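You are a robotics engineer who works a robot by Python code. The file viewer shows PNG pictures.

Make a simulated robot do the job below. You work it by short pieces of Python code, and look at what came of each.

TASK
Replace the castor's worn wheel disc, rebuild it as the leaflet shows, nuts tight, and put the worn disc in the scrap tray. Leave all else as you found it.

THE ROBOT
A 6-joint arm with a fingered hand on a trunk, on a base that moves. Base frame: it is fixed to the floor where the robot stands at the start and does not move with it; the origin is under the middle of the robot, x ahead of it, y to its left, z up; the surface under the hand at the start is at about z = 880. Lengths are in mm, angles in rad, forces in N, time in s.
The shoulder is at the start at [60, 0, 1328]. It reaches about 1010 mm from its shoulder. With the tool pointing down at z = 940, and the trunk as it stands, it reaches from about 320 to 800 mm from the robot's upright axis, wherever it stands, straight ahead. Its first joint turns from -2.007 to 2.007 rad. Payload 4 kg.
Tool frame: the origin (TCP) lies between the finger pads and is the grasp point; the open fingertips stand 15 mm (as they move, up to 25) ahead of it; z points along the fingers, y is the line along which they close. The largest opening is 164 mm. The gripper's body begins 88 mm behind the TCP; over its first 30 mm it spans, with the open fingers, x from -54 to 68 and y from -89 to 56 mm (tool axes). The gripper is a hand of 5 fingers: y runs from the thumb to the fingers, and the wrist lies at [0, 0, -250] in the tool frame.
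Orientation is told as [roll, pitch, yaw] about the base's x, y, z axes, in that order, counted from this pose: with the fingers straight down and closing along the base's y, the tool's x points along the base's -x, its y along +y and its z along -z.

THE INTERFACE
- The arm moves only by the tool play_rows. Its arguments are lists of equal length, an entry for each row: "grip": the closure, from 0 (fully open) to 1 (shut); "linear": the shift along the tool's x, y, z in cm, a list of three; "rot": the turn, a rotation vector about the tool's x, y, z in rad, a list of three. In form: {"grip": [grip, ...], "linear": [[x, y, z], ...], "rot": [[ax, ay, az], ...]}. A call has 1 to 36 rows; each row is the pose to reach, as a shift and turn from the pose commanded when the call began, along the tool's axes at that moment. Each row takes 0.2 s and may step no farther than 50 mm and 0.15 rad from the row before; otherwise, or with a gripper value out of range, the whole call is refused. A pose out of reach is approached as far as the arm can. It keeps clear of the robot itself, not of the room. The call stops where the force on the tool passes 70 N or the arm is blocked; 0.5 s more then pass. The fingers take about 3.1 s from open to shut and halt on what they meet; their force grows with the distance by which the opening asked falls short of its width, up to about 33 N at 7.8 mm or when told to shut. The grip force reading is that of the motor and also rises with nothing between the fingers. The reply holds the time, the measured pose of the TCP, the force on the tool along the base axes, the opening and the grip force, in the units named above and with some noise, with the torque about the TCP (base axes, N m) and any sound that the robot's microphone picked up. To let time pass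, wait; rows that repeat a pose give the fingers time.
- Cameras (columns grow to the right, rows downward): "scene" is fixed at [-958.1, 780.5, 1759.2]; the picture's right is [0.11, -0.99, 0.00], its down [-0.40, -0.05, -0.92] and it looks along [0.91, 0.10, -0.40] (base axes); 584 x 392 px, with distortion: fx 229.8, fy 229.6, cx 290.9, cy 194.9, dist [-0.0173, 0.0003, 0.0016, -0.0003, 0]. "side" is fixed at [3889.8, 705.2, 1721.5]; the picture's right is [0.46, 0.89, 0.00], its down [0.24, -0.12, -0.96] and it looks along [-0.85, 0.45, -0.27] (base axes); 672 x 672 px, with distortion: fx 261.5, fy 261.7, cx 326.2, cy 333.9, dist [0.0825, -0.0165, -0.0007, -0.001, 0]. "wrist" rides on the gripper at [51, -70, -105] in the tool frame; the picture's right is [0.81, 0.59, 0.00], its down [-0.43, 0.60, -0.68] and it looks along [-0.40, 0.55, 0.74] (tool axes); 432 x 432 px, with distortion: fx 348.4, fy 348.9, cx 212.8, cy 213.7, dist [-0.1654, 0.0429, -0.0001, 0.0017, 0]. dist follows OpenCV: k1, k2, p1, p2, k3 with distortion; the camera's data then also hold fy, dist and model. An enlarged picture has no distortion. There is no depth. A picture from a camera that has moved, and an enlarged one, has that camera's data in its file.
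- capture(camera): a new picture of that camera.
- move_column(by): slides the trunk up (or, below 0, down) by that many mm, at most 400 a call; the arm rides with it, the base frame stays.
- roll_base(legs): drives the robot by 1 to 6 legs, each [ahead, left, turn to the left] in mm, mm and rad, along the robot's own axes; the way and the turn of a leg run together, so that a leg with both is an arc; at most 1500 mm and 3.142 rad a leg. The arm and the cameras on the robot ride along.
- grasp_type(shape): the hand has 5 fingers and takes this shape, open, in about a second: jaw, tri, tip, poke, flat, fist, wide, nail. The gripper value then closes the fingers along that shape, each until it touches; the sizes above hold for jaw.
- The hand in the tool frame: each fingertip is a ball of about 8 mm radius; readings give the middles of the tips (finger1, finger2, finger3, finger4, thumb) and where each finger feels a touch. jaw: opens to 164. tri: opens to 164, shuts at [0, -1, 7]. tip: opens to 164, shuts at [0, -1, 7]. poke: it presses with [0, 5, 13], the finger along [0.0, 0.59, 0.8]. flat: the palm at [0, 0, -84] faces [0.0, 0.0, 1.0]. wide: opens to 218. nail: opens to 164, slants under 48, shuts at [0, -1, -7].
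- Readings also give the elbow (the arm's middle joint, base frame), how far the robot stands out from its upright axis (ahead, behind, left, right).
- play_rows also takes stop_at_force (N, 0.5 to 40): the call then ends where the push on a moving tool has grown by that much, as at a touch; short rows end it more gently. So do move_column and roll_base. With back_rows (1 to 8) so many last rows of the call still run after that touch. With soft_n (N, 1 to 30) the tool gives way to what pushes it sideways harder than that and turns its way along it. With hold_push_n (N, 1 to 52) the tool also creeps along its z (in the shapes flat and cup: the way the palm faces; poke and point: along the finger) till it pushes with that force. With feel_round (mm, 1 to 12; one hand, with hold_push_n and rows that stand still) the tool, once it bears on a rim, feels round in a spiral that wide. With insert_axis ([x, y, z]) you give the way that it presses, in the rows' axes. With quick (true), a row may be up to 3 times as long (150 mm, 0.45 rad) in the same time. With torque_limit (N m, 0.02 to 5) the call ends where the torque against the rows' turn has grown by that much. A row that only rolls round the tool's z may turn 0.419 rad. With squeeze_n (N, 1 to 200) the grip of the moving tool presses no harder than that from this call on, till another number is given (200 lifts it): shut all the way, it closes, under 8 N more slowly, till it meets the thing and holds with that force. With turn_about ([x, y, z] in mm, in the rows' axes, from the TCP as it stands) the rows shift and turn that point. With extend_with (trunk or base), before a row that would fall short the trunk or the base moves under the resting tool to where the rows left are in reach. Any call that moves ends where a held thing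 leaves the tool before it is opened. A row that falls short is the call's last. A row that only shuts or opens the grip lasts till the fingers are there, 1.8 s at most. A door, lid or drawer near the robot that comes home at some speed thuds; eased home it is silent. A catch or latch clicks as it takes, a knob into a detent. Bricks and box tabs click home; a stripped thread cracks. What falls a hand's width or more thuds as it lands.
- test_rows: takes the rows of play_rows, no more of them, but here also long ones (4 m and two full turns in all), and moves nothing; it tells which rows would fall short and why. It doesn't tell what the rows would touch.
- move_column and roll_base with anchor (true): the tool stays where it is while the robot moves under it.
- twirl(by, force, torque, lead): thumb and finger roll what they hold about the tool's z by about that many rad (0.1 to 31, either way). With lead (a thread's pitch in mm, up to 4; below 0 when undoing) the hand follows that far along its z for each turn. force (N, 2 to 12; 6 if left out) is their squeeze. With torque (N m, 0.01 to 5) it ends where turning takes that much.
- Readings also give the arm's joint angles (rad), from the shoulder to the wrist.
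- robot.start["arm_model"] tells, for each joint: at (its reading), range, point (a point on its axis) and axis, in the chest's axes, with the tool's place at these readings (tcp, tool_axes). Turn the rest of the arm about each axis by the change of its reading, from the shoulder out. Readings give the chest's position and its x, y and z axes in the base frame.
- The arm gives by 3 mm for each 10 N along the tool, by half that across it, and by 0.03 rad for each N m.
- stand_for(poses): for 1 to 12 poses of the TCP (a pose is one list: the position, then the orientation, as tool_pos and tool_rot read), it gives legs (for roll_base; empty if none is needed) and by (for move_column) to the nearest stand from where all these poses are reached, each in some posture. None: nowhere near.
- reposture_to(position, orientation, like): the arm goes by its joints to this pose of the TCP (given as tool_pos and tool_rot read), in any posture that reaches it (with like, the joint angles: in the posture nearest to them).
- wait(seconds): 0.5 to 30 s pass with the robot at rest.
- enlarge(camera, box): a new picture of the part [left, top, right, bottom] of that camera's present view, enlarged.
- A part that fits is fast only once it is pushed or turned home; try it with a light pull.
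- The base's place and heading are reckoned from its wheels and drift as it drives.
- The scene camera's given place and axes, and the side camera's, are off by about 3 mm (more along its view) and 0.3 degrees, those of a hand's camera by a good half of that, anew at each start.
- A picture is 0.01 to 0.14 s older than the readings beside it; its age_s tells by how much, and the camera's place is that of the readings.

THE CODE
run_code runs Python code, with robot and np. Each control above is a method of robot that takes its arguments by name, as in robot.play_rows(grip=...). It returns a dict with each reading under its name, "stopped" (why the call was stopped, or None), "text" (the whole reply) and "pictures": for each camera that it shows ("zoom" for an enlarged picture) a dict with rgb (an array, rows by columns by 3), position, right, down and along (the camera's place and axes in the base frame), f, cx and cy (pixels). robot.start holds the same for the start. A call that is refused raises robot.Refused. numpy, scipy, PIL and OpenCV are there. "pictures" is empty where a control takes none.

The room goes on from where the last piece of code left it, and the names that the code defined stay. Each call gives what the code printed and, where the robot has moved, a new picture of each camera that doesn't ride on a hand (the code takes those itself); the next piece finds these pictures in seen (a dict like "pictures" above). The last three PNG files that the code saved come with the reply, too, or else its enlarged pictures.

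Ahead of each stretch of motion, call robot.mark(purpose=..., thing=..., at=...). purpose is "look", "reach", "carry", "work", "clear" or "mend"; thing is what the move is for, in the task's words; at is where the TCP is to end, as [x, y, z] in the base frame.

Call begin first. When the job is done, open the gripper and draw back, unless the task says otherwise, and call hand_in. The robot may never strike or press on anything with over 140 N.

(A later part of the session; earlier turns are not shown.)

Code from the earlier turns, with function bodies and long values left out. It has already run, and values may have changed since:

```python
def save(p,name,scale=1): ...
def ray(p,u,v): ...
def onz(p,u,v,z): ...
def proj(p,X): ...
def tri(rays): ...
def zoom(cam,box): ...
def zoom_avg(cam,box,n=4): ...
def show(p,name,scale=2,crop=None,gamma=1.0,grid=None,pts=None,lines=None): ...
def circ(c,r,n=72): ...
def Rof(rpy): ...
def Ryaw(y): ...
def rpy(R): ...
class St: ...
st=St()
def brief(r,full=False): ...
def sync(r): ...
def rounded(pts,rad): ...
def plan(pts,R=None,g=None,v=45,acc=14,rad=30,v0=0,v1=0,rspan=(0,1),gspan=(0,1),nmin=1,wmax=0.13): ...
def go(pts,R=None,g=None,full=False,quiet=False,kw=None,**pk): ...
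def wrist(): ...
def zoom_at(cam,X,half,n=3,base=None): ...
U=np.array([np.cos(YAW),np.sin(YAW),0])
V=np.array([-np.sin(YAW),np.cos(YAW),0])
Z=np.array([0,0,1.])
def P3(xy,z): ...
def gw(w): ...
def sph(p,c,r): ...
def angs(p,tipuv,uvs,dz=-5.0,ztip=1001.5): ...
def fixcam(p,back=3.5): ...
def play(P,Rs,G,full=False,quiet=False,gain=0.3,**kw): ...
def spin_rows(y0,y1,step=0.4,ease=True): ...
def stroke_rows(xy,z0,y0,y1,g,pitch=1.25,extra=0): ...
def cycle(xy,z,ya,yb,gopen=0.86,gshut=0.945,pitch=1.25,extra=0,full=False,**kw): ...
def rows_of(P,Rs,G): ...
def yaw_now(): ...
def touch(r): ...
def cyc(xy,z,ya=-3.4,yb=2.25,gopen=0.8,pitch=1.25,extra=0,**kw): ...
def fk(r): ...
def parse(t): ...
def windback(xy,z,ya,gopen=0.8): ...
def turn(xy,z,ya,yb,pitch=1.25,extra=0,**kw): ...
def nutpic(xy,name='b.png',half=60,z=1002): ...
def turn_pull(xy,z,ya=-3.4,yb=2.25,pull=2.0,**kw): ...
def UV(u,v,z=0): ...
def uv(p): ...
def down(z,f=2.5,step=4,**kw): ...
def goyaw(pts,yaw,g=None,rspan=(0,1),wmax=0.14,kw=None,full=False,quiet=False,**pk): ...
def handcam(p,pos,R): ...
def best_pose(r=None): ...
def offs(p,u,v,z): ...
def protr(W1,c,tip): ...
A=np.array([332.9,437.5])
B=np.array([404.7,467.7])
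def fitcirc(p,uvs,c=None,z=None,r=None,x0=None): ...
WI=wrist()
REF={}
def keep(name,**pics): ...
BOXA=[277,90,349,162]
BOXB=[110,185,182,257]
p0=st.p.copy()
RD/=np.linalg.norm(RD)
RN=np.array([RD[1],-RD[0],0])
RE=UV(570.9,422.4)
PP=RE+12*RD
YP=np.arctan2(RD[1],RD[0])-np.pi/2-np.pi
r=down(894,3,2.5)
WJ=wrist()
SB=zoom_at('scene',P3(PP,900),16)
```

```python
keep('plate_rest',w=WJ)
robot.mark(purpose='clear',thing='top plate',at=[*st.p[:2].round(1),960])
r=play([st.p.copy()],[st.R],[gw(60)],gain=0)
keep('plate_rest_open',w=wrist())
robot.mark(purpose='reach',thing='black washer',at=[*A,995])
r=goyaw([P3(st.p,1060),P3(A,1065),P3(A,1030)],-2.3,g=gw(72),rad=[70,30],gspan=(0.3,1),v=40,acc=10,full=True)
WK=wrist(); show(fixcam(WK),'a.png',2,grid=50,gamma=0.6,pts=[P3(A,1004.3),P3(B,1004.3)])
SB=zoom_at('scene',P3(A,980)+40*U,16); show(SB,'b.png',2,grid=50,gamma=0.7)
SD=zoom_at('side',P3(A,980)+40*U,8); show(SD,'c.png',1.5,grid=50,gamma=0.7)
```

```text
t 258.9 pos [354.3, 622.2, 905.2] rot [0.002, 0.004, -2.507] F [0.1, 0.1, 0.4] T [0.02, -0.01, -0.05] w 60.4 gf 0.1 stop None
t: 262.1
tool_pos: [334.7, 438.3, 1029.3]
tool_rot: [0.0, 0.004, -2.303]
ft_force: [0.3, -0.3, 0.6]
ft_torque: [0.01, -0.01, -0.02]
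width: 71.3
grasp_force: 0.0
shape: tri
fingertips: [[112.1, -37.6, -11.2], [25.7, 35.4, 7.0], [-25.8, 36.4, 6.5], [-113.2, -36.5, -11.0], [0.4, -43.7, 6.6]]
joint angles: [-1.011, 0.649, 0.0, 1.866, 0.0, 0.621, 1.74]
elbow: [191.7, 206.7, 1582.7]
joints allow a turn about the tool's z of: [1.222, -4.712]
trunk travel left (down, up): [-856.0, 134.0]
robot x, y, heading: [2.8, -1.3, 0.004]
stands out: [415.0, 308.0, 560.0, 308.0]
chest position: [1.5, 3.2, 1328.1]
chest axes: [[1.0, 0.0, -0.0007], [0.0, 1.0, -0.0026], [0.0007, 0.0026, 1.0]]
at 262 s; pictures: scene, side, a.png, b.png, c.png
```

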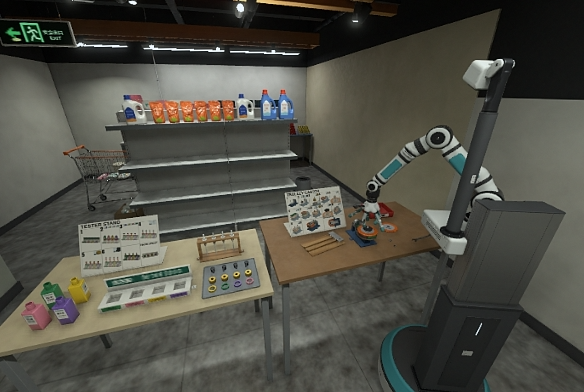

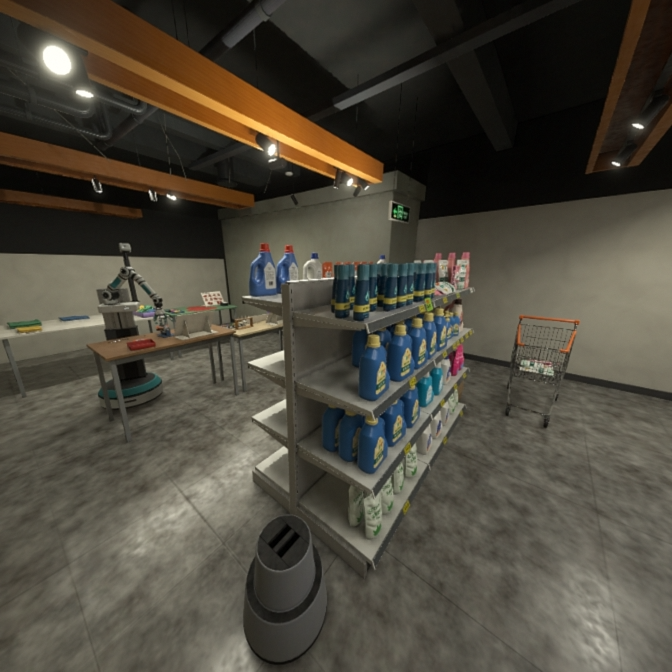

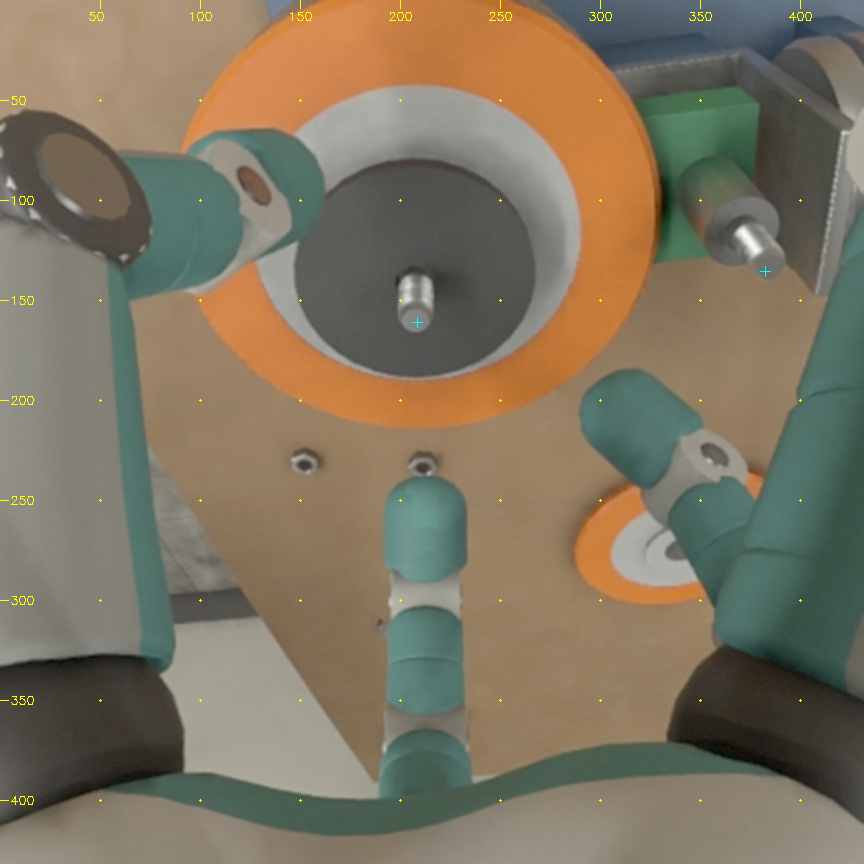

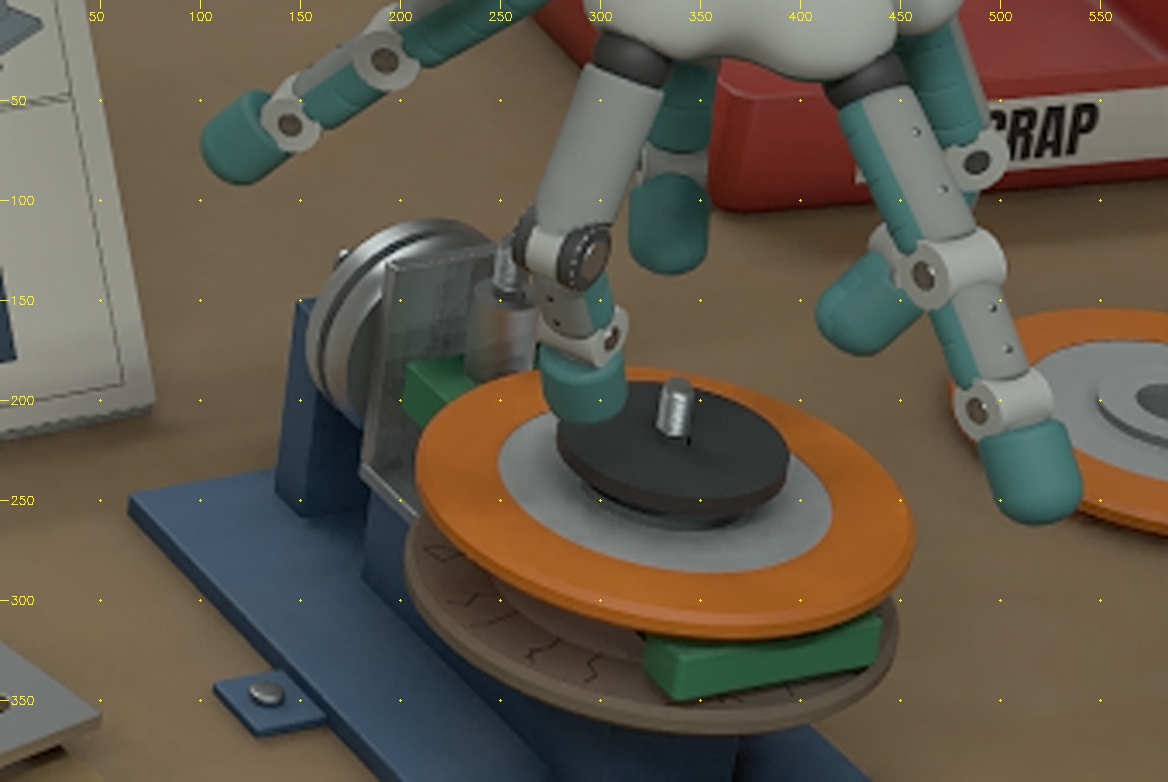

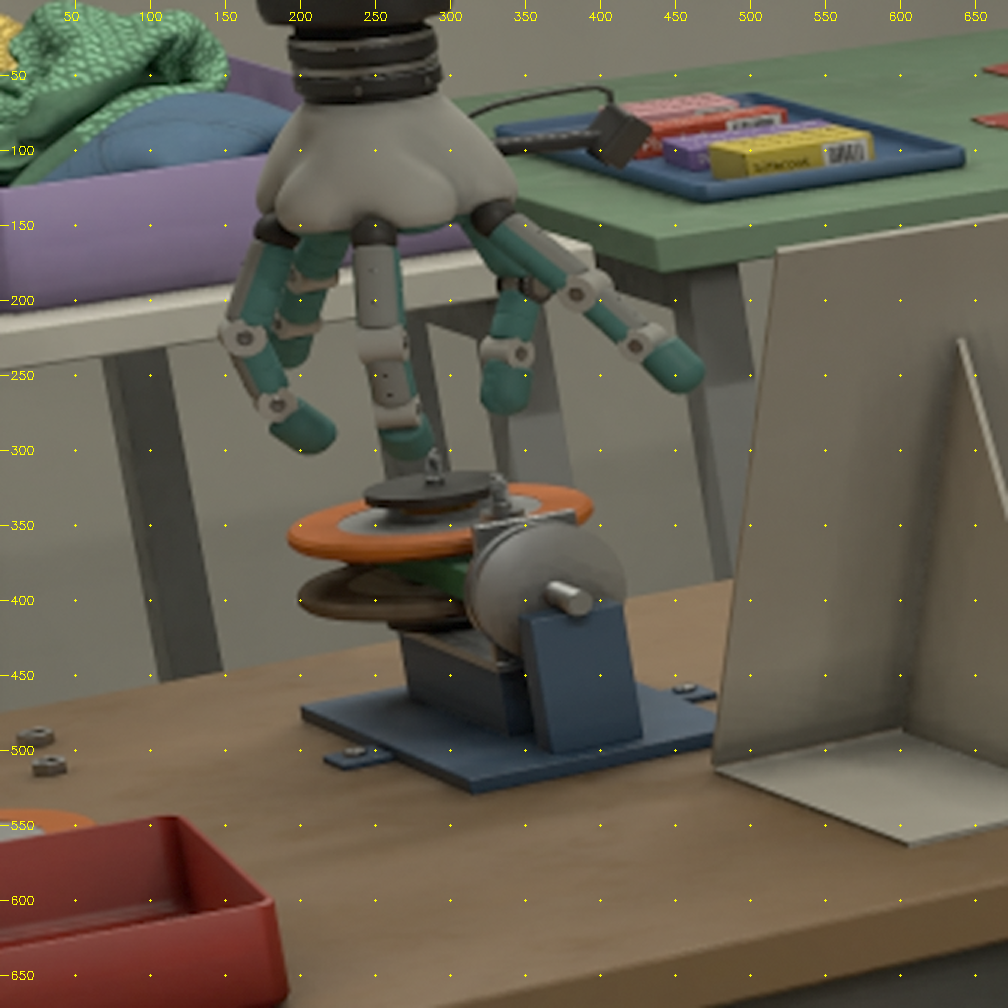

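```python
WK1=zoom_avg('wrist',[138,65,278,205]); show(WK1,'a.png',2,grid=50,gamma=0.6)
WK2=zoom_avg('wrist',[305,20,430,150]); show(WK2,'b.png',2,grid=50,gamma=0.6)
print(robot.test_rows(**rows_of([UV(537.7,512.1,905)],[Ryaw(-2.82)],[0.5]))['text'])
```

```text
every row is in reach
fingertips at the last pose, as now bent (base frame): [[391.0, 752.0, 917.0], [332.0, 657.0, 899.0], [283.0, 639.0, 898.0], [178.0, 680.0, 916.0], [282.0, 723.0, 899.0]]
at 262 s; pictures: scene, side, a.png, b.png
```

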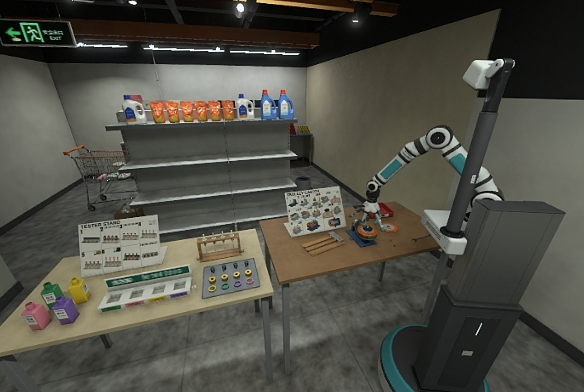

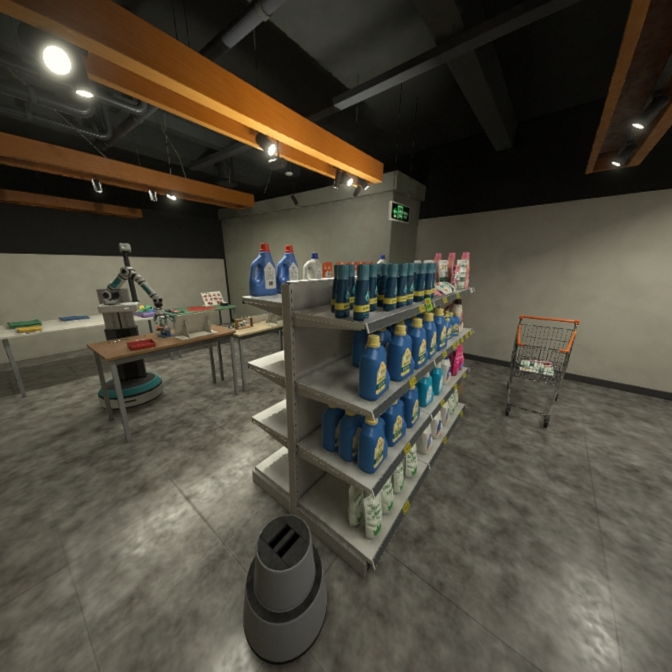

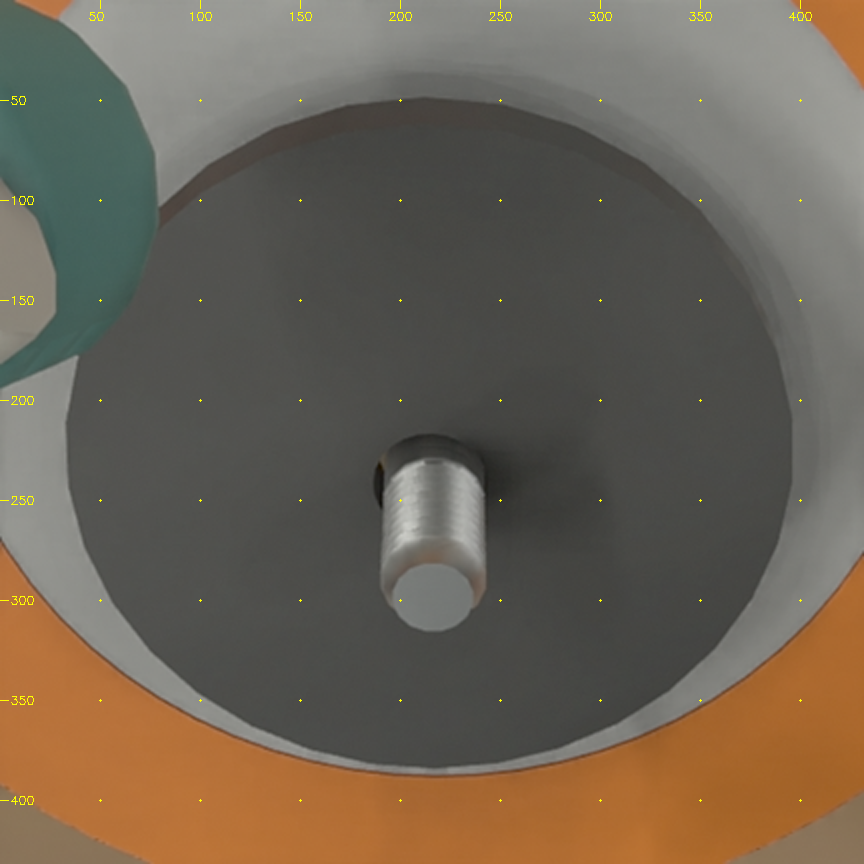

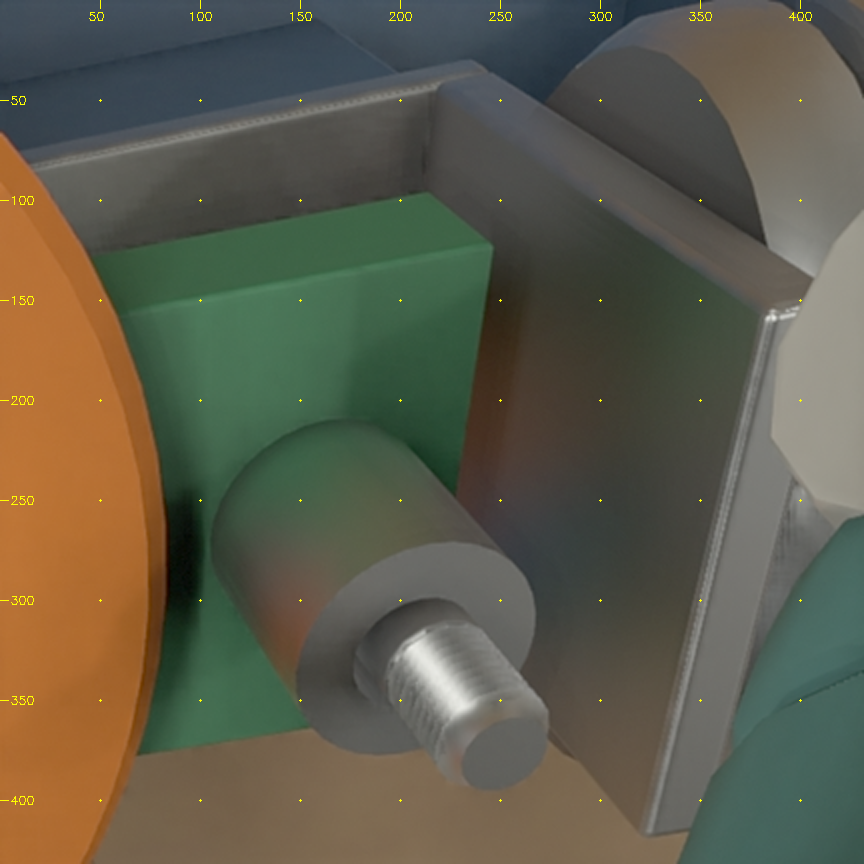

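```python
F1=fixcam(WK1);F2=fixcam(WK2)
a=onz(F1,216,298.5,1004.3);b=onz(F2,252,375,1004.3); print(a,b,np.linalg.norm(a-b),offs(WK1,216,298.5,1004.3),best_pose()[0],st.p)
print('washer top',fitcirc(F1,[(33,215),(56,300),(100,347),(160,376),(216,383),(290,369),(350,330),(396,230),(213,61)],c=a[:2]))
print('washer bottom',fitcirc(F1,[(105,81),(137,64),(174,52.5),(213,48.5),(252,52),(289,63),(323,81)],c=a[:2],r=29.5))
print('sleeve top',fitcirc(F2,[(148,337),(165,302),(225,271),(255,280),(268,310),(190,377),(158,364)],c=b[:2]))
print('sleeve bot',fitcirc(F2,[(106,270),(120,236),(170,209.5),(145,215)],c=b[:2],r=10))
for z in (958,962,966): print(z,uv(onz(F2,246,122,z))-uv(b),uv(onz(F2,70,377,z))-uv(b),uv(onz(F2,62,157,z))-uv(b))
for z in (946,950): print(z,uv(onz(F2,214,96,z))-uv(b))
for z in (986,988,990): print('back',z,uv(onz(F2,382,157,z))-uv(b),uv(onz(F2,323,417,z))-uv(b))
```

```text
[ 332.49314354  437.83254479 1004.3       ] [ 405.64842631  469.10146202 1004.3       ] 79.55778140674921 [-2.   -1.48] [ 334.58568928  438.43330901 1029.41204519] [ 333.44  437.74 1029.79]
washer top (array([332.49, 437.83]), 987.77, 29.43, 0.44)
washer bottom (array([332.49, 437.83]), 983.12, 29.5, 0.2)
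sleeve top (array([405.65, 469.1 ]), 987.63, 9.13, 0.75)
sleeve bot (array([405.65, 469.1 ]), 963.96, 10.0, 0.6)
958 [13.2 19.3] [-14.2 -23.7] [-16.9  19.5]
962 [11.5 20.8] [-15.2 -21.2] [-17.9  20.9]
966 [ 9.8 22.3] [-16.3 -18.8] [-18.9  22.4]
946 [12.  20.4]
950 [10.5 21.8]
back 986 [21.5 21.1] [ 21.9 -22.7]
back 988 [20.4 22. ] [ 20.8 -21.3]
back 990 [19.3 22.8] [ 19.7 -19.9]
at 262 s; pictures: none, as the robot has not moved
```

```python
Ac=st.p[:2]+np.array([-1.7,-1.2])
r=go([P3(Ac,994)],acc=8,kw=dict(gain=0)); print(r.get('touch'),fk(r))
r=play([st.p.copy()]*2,[st.R]*2,[0.65,1.0],squeeze_n=8,gain=0); print(r.get('touch'),r['fingertips'])
BOXC=[152,120,272,240]
keep('washer_seated',c=zoom_avg('wrist',BOXC),w=wrist()); show(REF['washer_seated']['w'],'a.png',2,grid=50,gamma=0.6)
robot.mark(purpose='carry',thing='black washer',at=[296,681,905])
p0=st.p.copy()
r=play([p0+Z*d for d in (2,7,13,19,24)],[st.R]*5,[1.0]*5,stop_at_force=8,gain=0); print(r.get('touch'))
keep('washer_up',c=zoom_avg('wrist',BOXC),w=wrist()); show(REF['washer_up']['w'],'b.png',2,grid=50,gamma=0.6)
SB=zoom_at('scene',P3(A,990),14); show(SB,'c.png',2,grid=50,gamma=0.7)
```

```text
t 263.4 pos [332.1, 435.7, 993.4] rot [0.0, 0.004, -2.303] F [1.2, 0.4, 0.8] T [0.02, 0.04, 0.0] w 71.0 gf 0.1 stop None
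None [331.28161716 434.42342807 995.01362187]
t 264.7 pos [332.0, 435.7, 993.8] rot [0.0, 0.004, -2.303] F [0.8, -0.1, -0.7] T [0.01, 0.02, 0.02] w 54.4 gf 6.6 stop None
[None, [18.0, 22.3, 6.8], [-14.8, 21.9, 7.0], None, [-0.5, -30.0, 7.1]] [[111.4, -36.0, -10.0], [21.2, 28.4, 7.0], [-19.7, 27.3, 7.0], [-110.8, -36.3, -9.3], [0.6, -35.4, 7.0]]
t 266.3 pos [332.0, 436.8, 1019.5] rot [0.0, 0.004, -2.303] F [0.2, -1.0, -0.3] T [0.02, 0.0, -0.03] w 52.6 gf 8.4 stop None
[None, [17.9, 23.3, 5.6], [-16.5, 22.4, 6.5], None, [-1.3, -29.3, 7.4]]
at 266 s; pictures: scene, side, a.png, b.png, c.png
```

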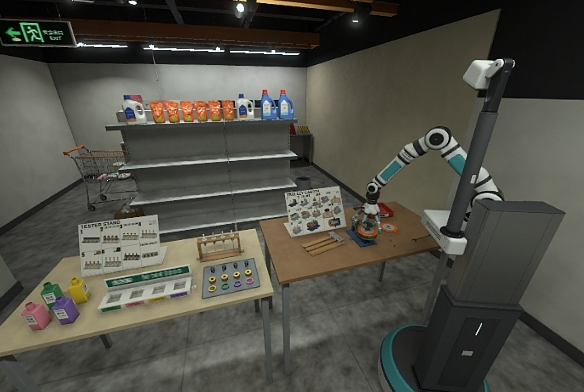

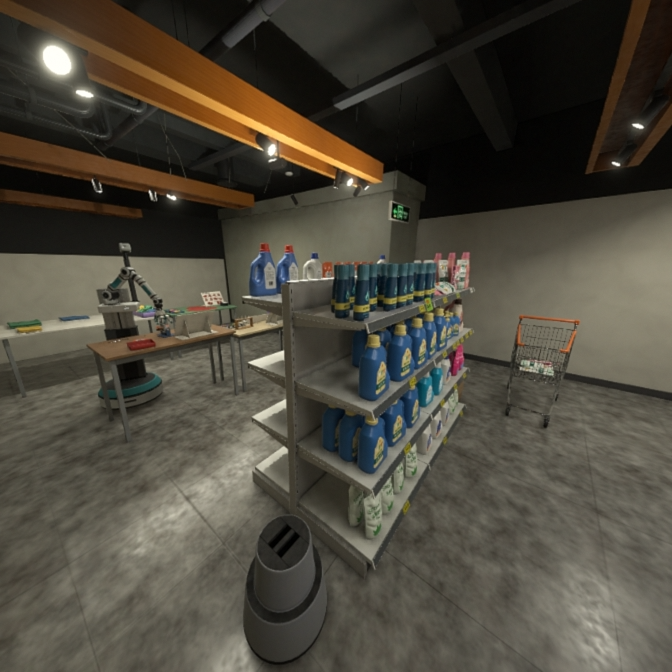

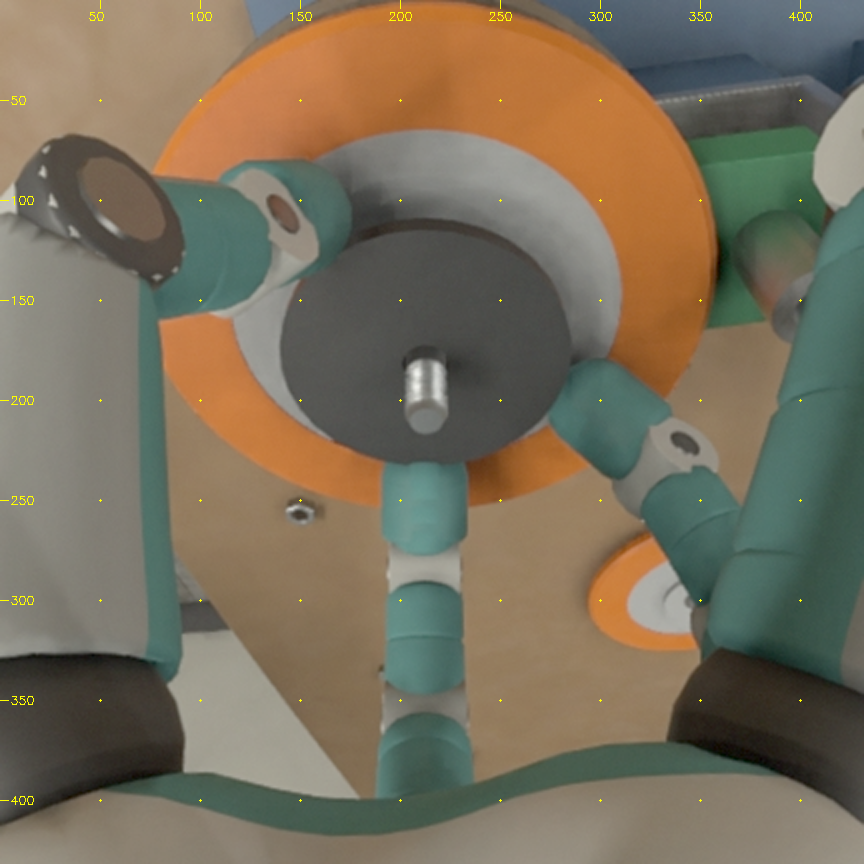

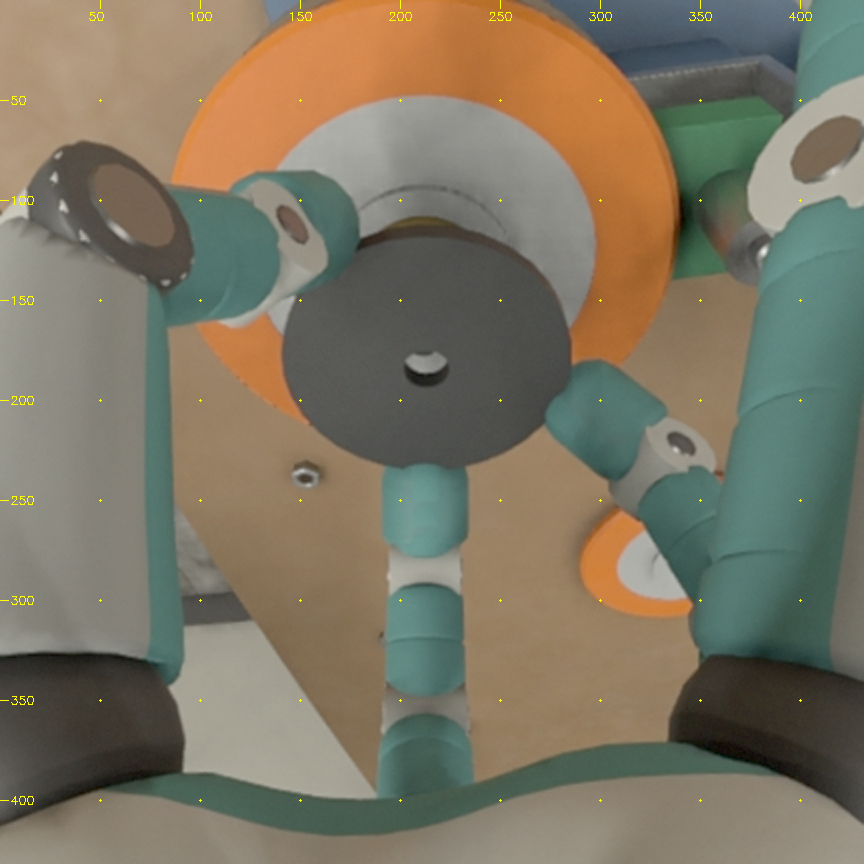

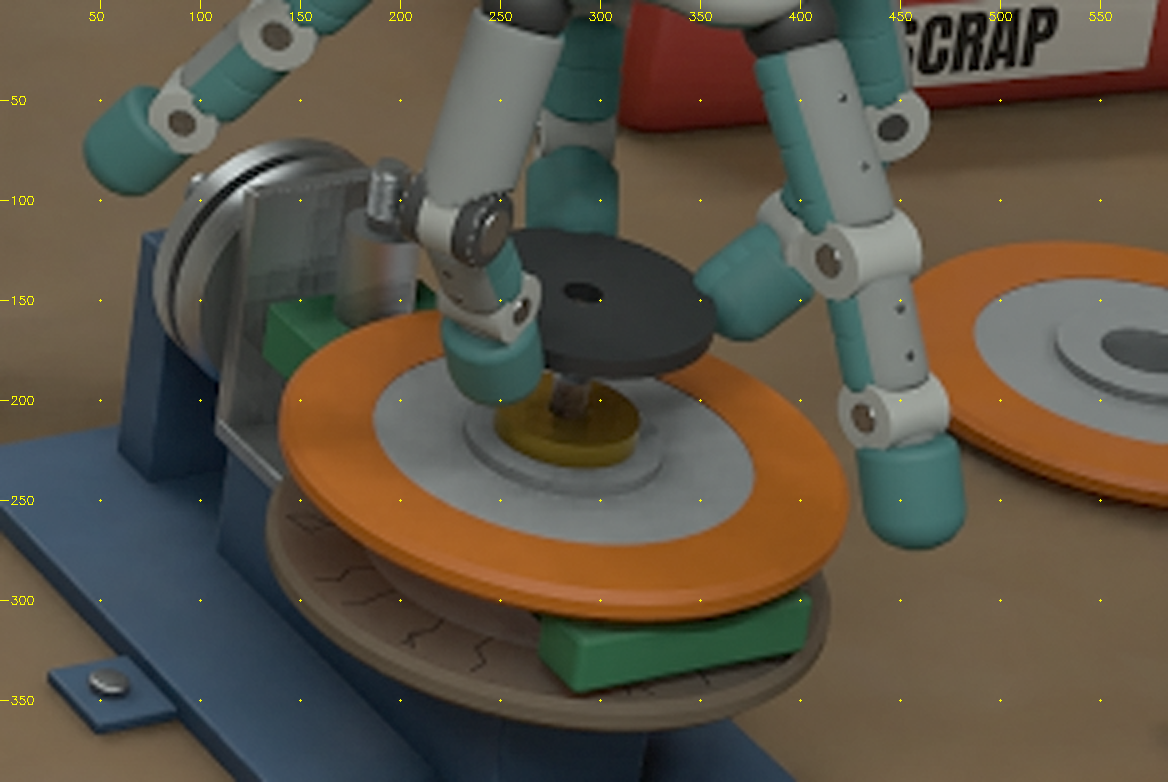

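```python
WP=RE+93*RD-13*RN
r=goyaw([P3(st.p,1055),P3(WP,1050),P3(WP,922)],-2.822,rad=[25,70],rspan=(0.3,0.9),v=36,acc=8,full=True)
WJ=wrist(); show(fixcam(WJ),'a.png',2,grid=50,gamma=0.6,lines=[[RE+s*RN+894*Z,RE+s*RN+200*RD+894*Z] for s in (-26,-14,14,26)])
SB=zoom_at('scene',P3(WP,910),20); show(SB,'b.png',2,grid=50,gamma=0.7)
```

```text
t: 269.8
tool_pos: [297.3, 680.6, 922.2]
tool_rot: [0.001, -0.001, -2.822]
ft_force: [0.0, 0.1, -0.4]
ft_torque: [0.0, 0.0, 0.0]
width: 53.0
grasp_force: 7.8
shape: tri
fingertips: [[99.7, -33.3, -0.5], [19.1, 27.9, 5.2], [-20.2, 27.3, 5.9], [-89.7, -29.4, 5.1], [0.4, -34.6, 6.8]]
touch: [-, [17.8, 23.3, 6.4], [-16.0, 22.0, 6.1], -, [-1.1, -28.6, 6.8]]
joint angles: [-1.236, 1.379, 0.0, 0.752, 0.0, 1.009, 2.487]
elbow: [176.8, 333.1, 1355.1]
joints allow a turn about the tool's z of: [0.524, -5.411]
trunk travel left (down, up): [-856.0, 134.0]
robot x, y, heading: [2.8, -1.3, 0.004]
stands out: [395.0, 308.0, 792.0, 308.0]
chest position: [1.7, 4.5, 1328.6]
chest axes: [[1.0, 0.0, -0.0006], [0.0, 1.0, -0.0036], [0.0006, 0.0036, 1.0]]
at 270 s; pictures: scene, side, a.png, b.png
```

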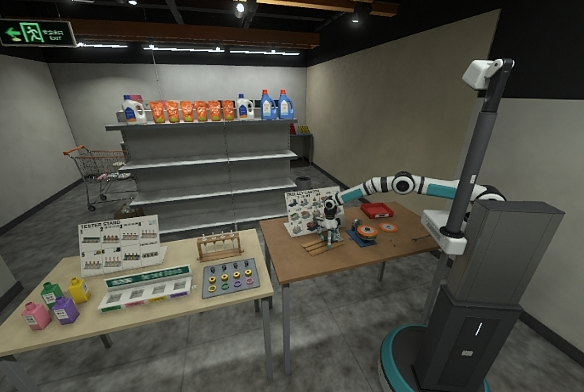

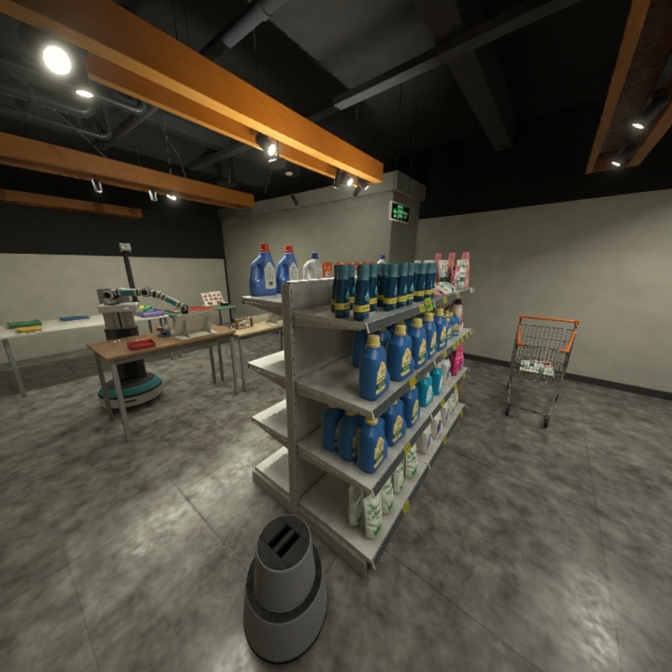

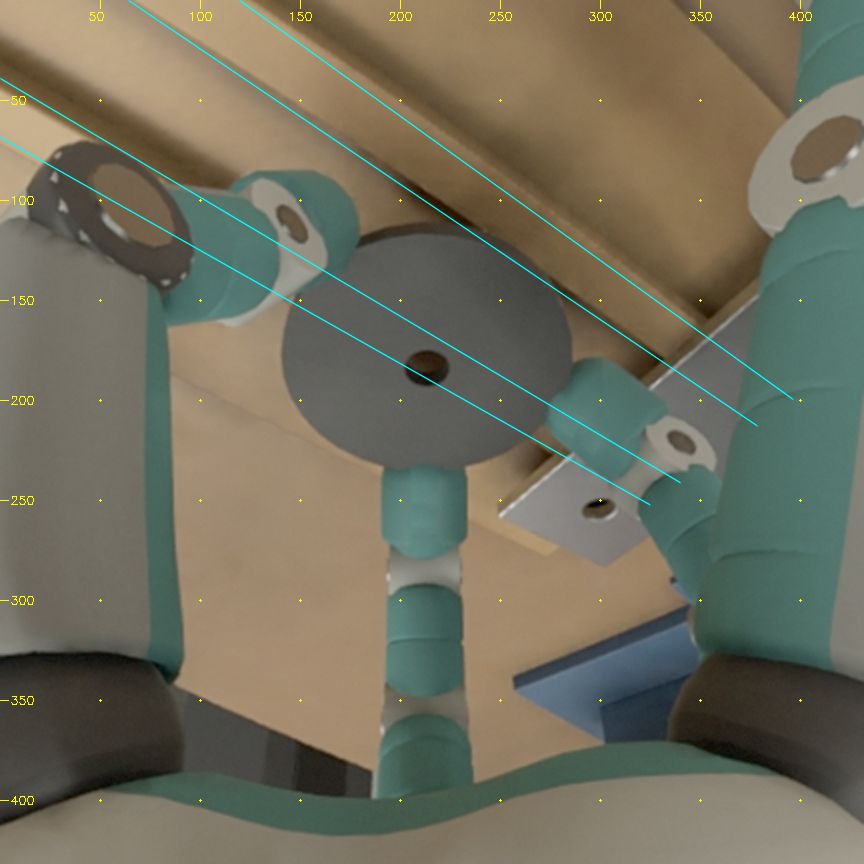

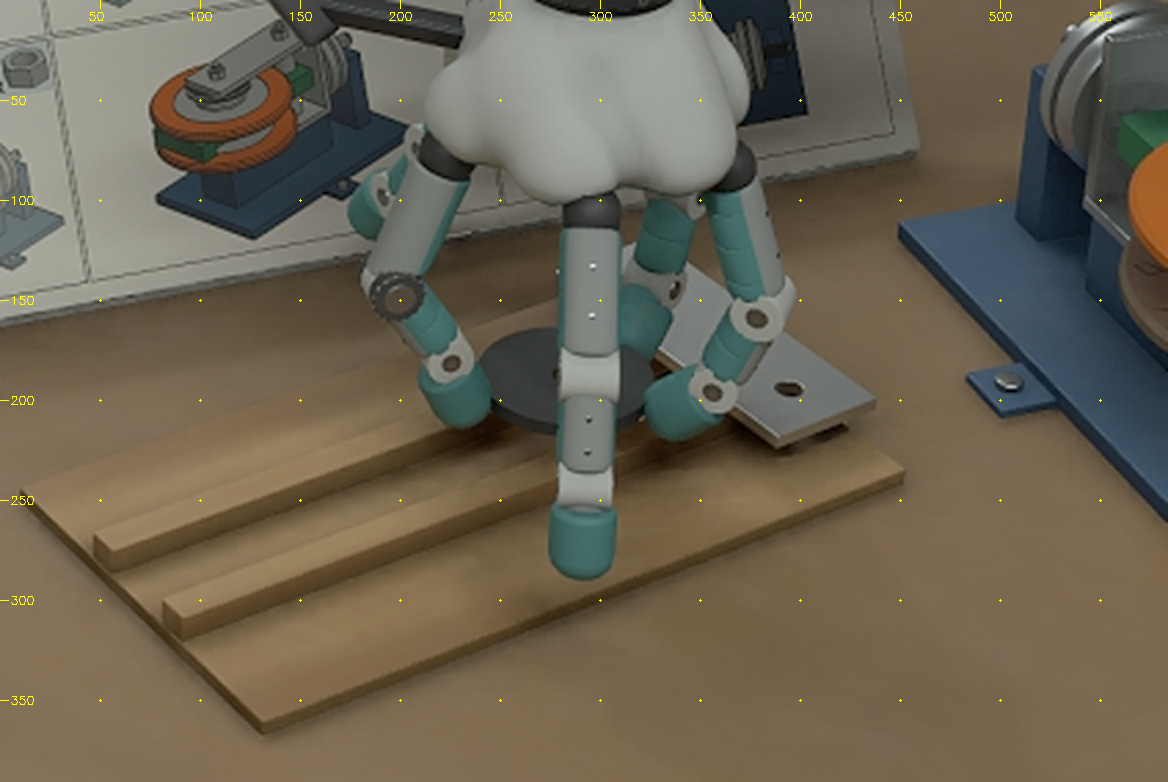

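```python
go([P3(st.p+0.7*RN,910)],acc=8,v1=3,quiet=True,kw=dict(gain=0))
r=down(898,2.5,2.5); print(r.get('touch'),fk(r),st.p)
keep('washer_rest',w=wrist()); show(REF['washer_rest']['w'],'a.png',2,grid=50,gamma=0.6)
SB=zoom_at('scene',P3(WP,900),14); show(SB,'b.png',2,grid=50,gamma=0.7)
```

```text
t 272.3 pos [296.6, 680.5, 904.4] rot [-0.001, -0.001, -2.822] F [-0.7, 0.8, 0.6] T [0.03, -0.01, 0.0] w 53.3 gf 8.1 stop stopped in row 5: the force on the tool changed by as much as was asked; the commanded pose now lies on the row's line, as far along as the tool got
[None, [18.7, 22.9, 7.2], [-15.9, 21.2, 6.2], None, [-0.6, -28.9, 7.3]] [296.3610432  680.86284002 907.24194755] [296.33857497 679.01133536 904.42      ]
at 272 s; pictures: scene, side, a.png, b.png
```

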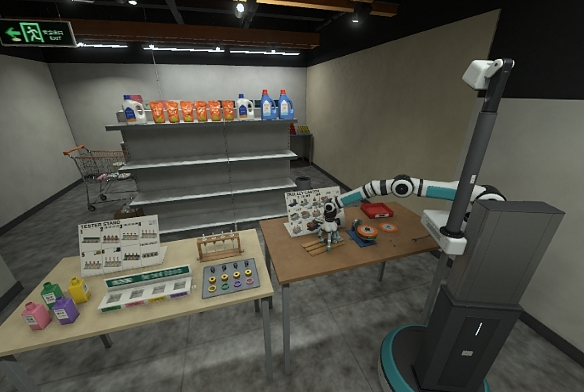

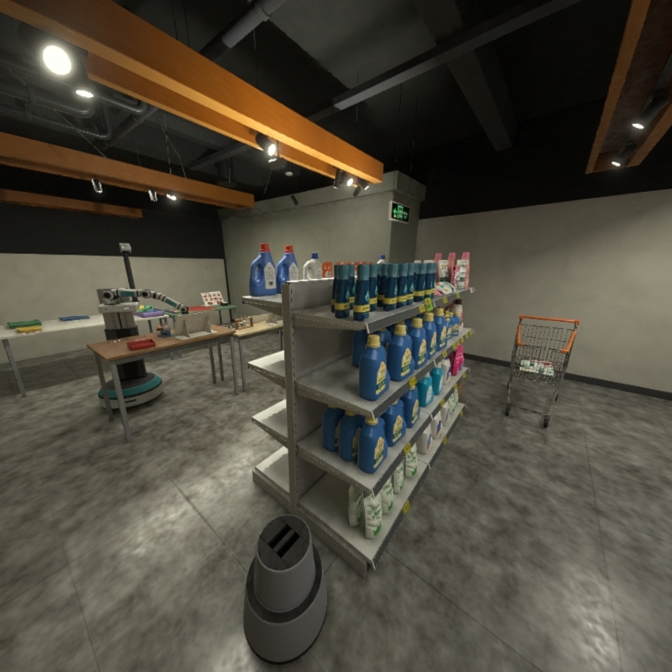

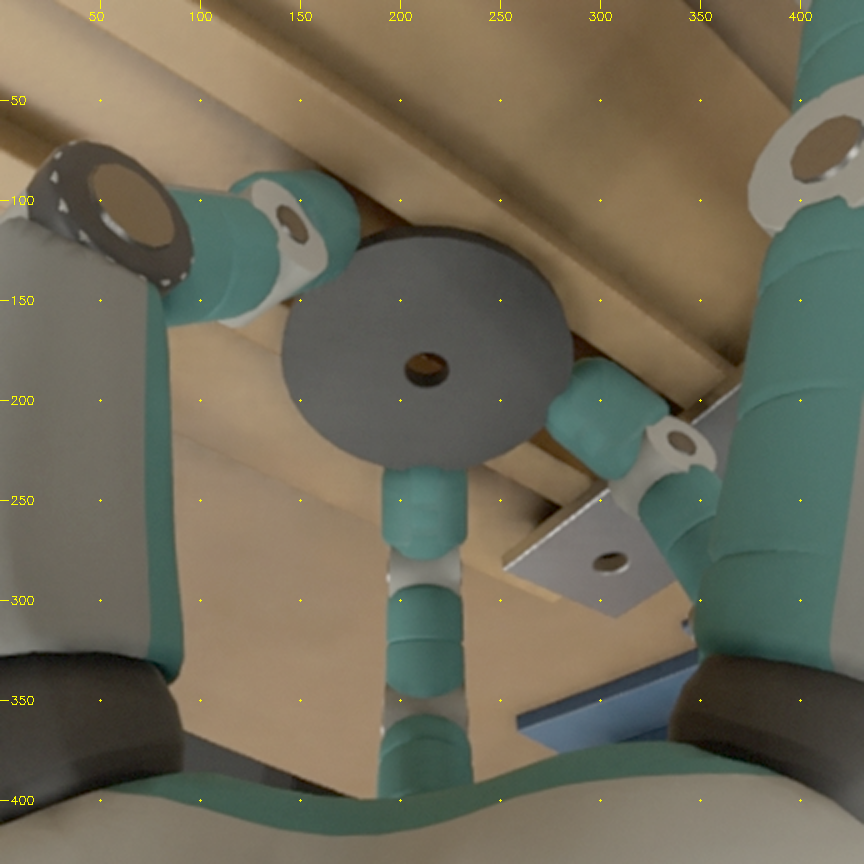

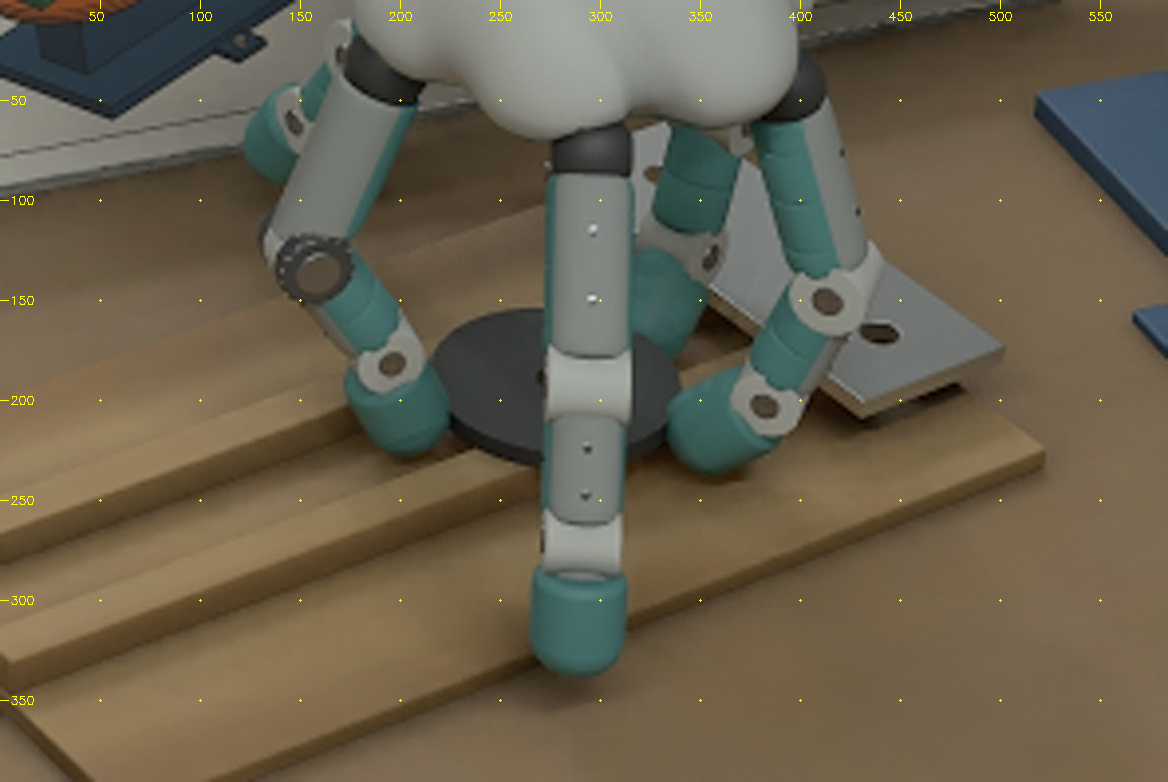

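```python
robot.mark(purpose='clear',thing='black washer',at=[*st.p[:2].round(1),960])
r=play([st.p.copy()],[st.R],[gw(67)],gain=0)
keep('washer_rest_open',w=wrist())
robot.mark(purpose='reach',thing='upper sleeve',at=[*B,993])
r=goyaw([P3(st.p,1060),P3(B,1065),P3(B,1030)],-3.056,g=gw(28),rad=[70,30],gspan=(0.2,1),v=40,acc=10,full=True)
WL_=wrist(); show(fixcam(WL_),'a.png',2,grid=50,gamma=0.6,pts=[P3(A,1004.3),P3(B,1004.3)])
WL1=zoom_avg('wrist',[170,90,260,180]); show(WL1,'b.png',2,grid=50,gamma=0.6)
show(REF['washer_rest_open']['w'],'c.png',2,grid=50,gamma=0.6)
```

```text
t 273.8 pos [296.7, 680.3, 904.1] rot [0.001, -0.001, -2.822] F [0.1, 0.7, 0.2] T [0.01, 0.0, -0.02] w 65.5 gf 0.0 stop None
t: 277.1
tool_pos: [404.8, 467.4, 1028.6]
tool_rot: [-0.001, -0.002, -3.053]
ft_force: [1.0, 0.9, 0.0]
ft_torque: [-0.02, -0.01, 0.01]
width: 31.5
grasp_force: 7.9
shape: tri
fingertips: [[112.1, -36.9, -10.5], [12.1, 17.2, 5.5], [-12.6, 17.4, 6.1], [-110.7, -35.6, -9.1], [-0.2, -22.1, 4.8]]
joint angles: [-0.934, 0.775, 0.0, 1.625, 0.005, 0.737, 2.414]
elbow: [222.2, 221.6, 1553.0]
joints allow a turn about the tool's z of: [0.524, -5.411]
trunk travel left (down, up): [-856.0, 134.0]
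robot x, y, heading: [2.8, -1.3, 0.004]
stands out: [525.0, 308.0, 568.0, 308.0]
chest position: [1.6, 3.7, 1327.7]
chest axes: [[1.0, -0.0001, -0.0009], [0.0001, 1.0, -0.0027], [0.0009, 0.0027, 1.0]]
at 277 s; pictures: scene, side, a.png, b.png, c.png
```

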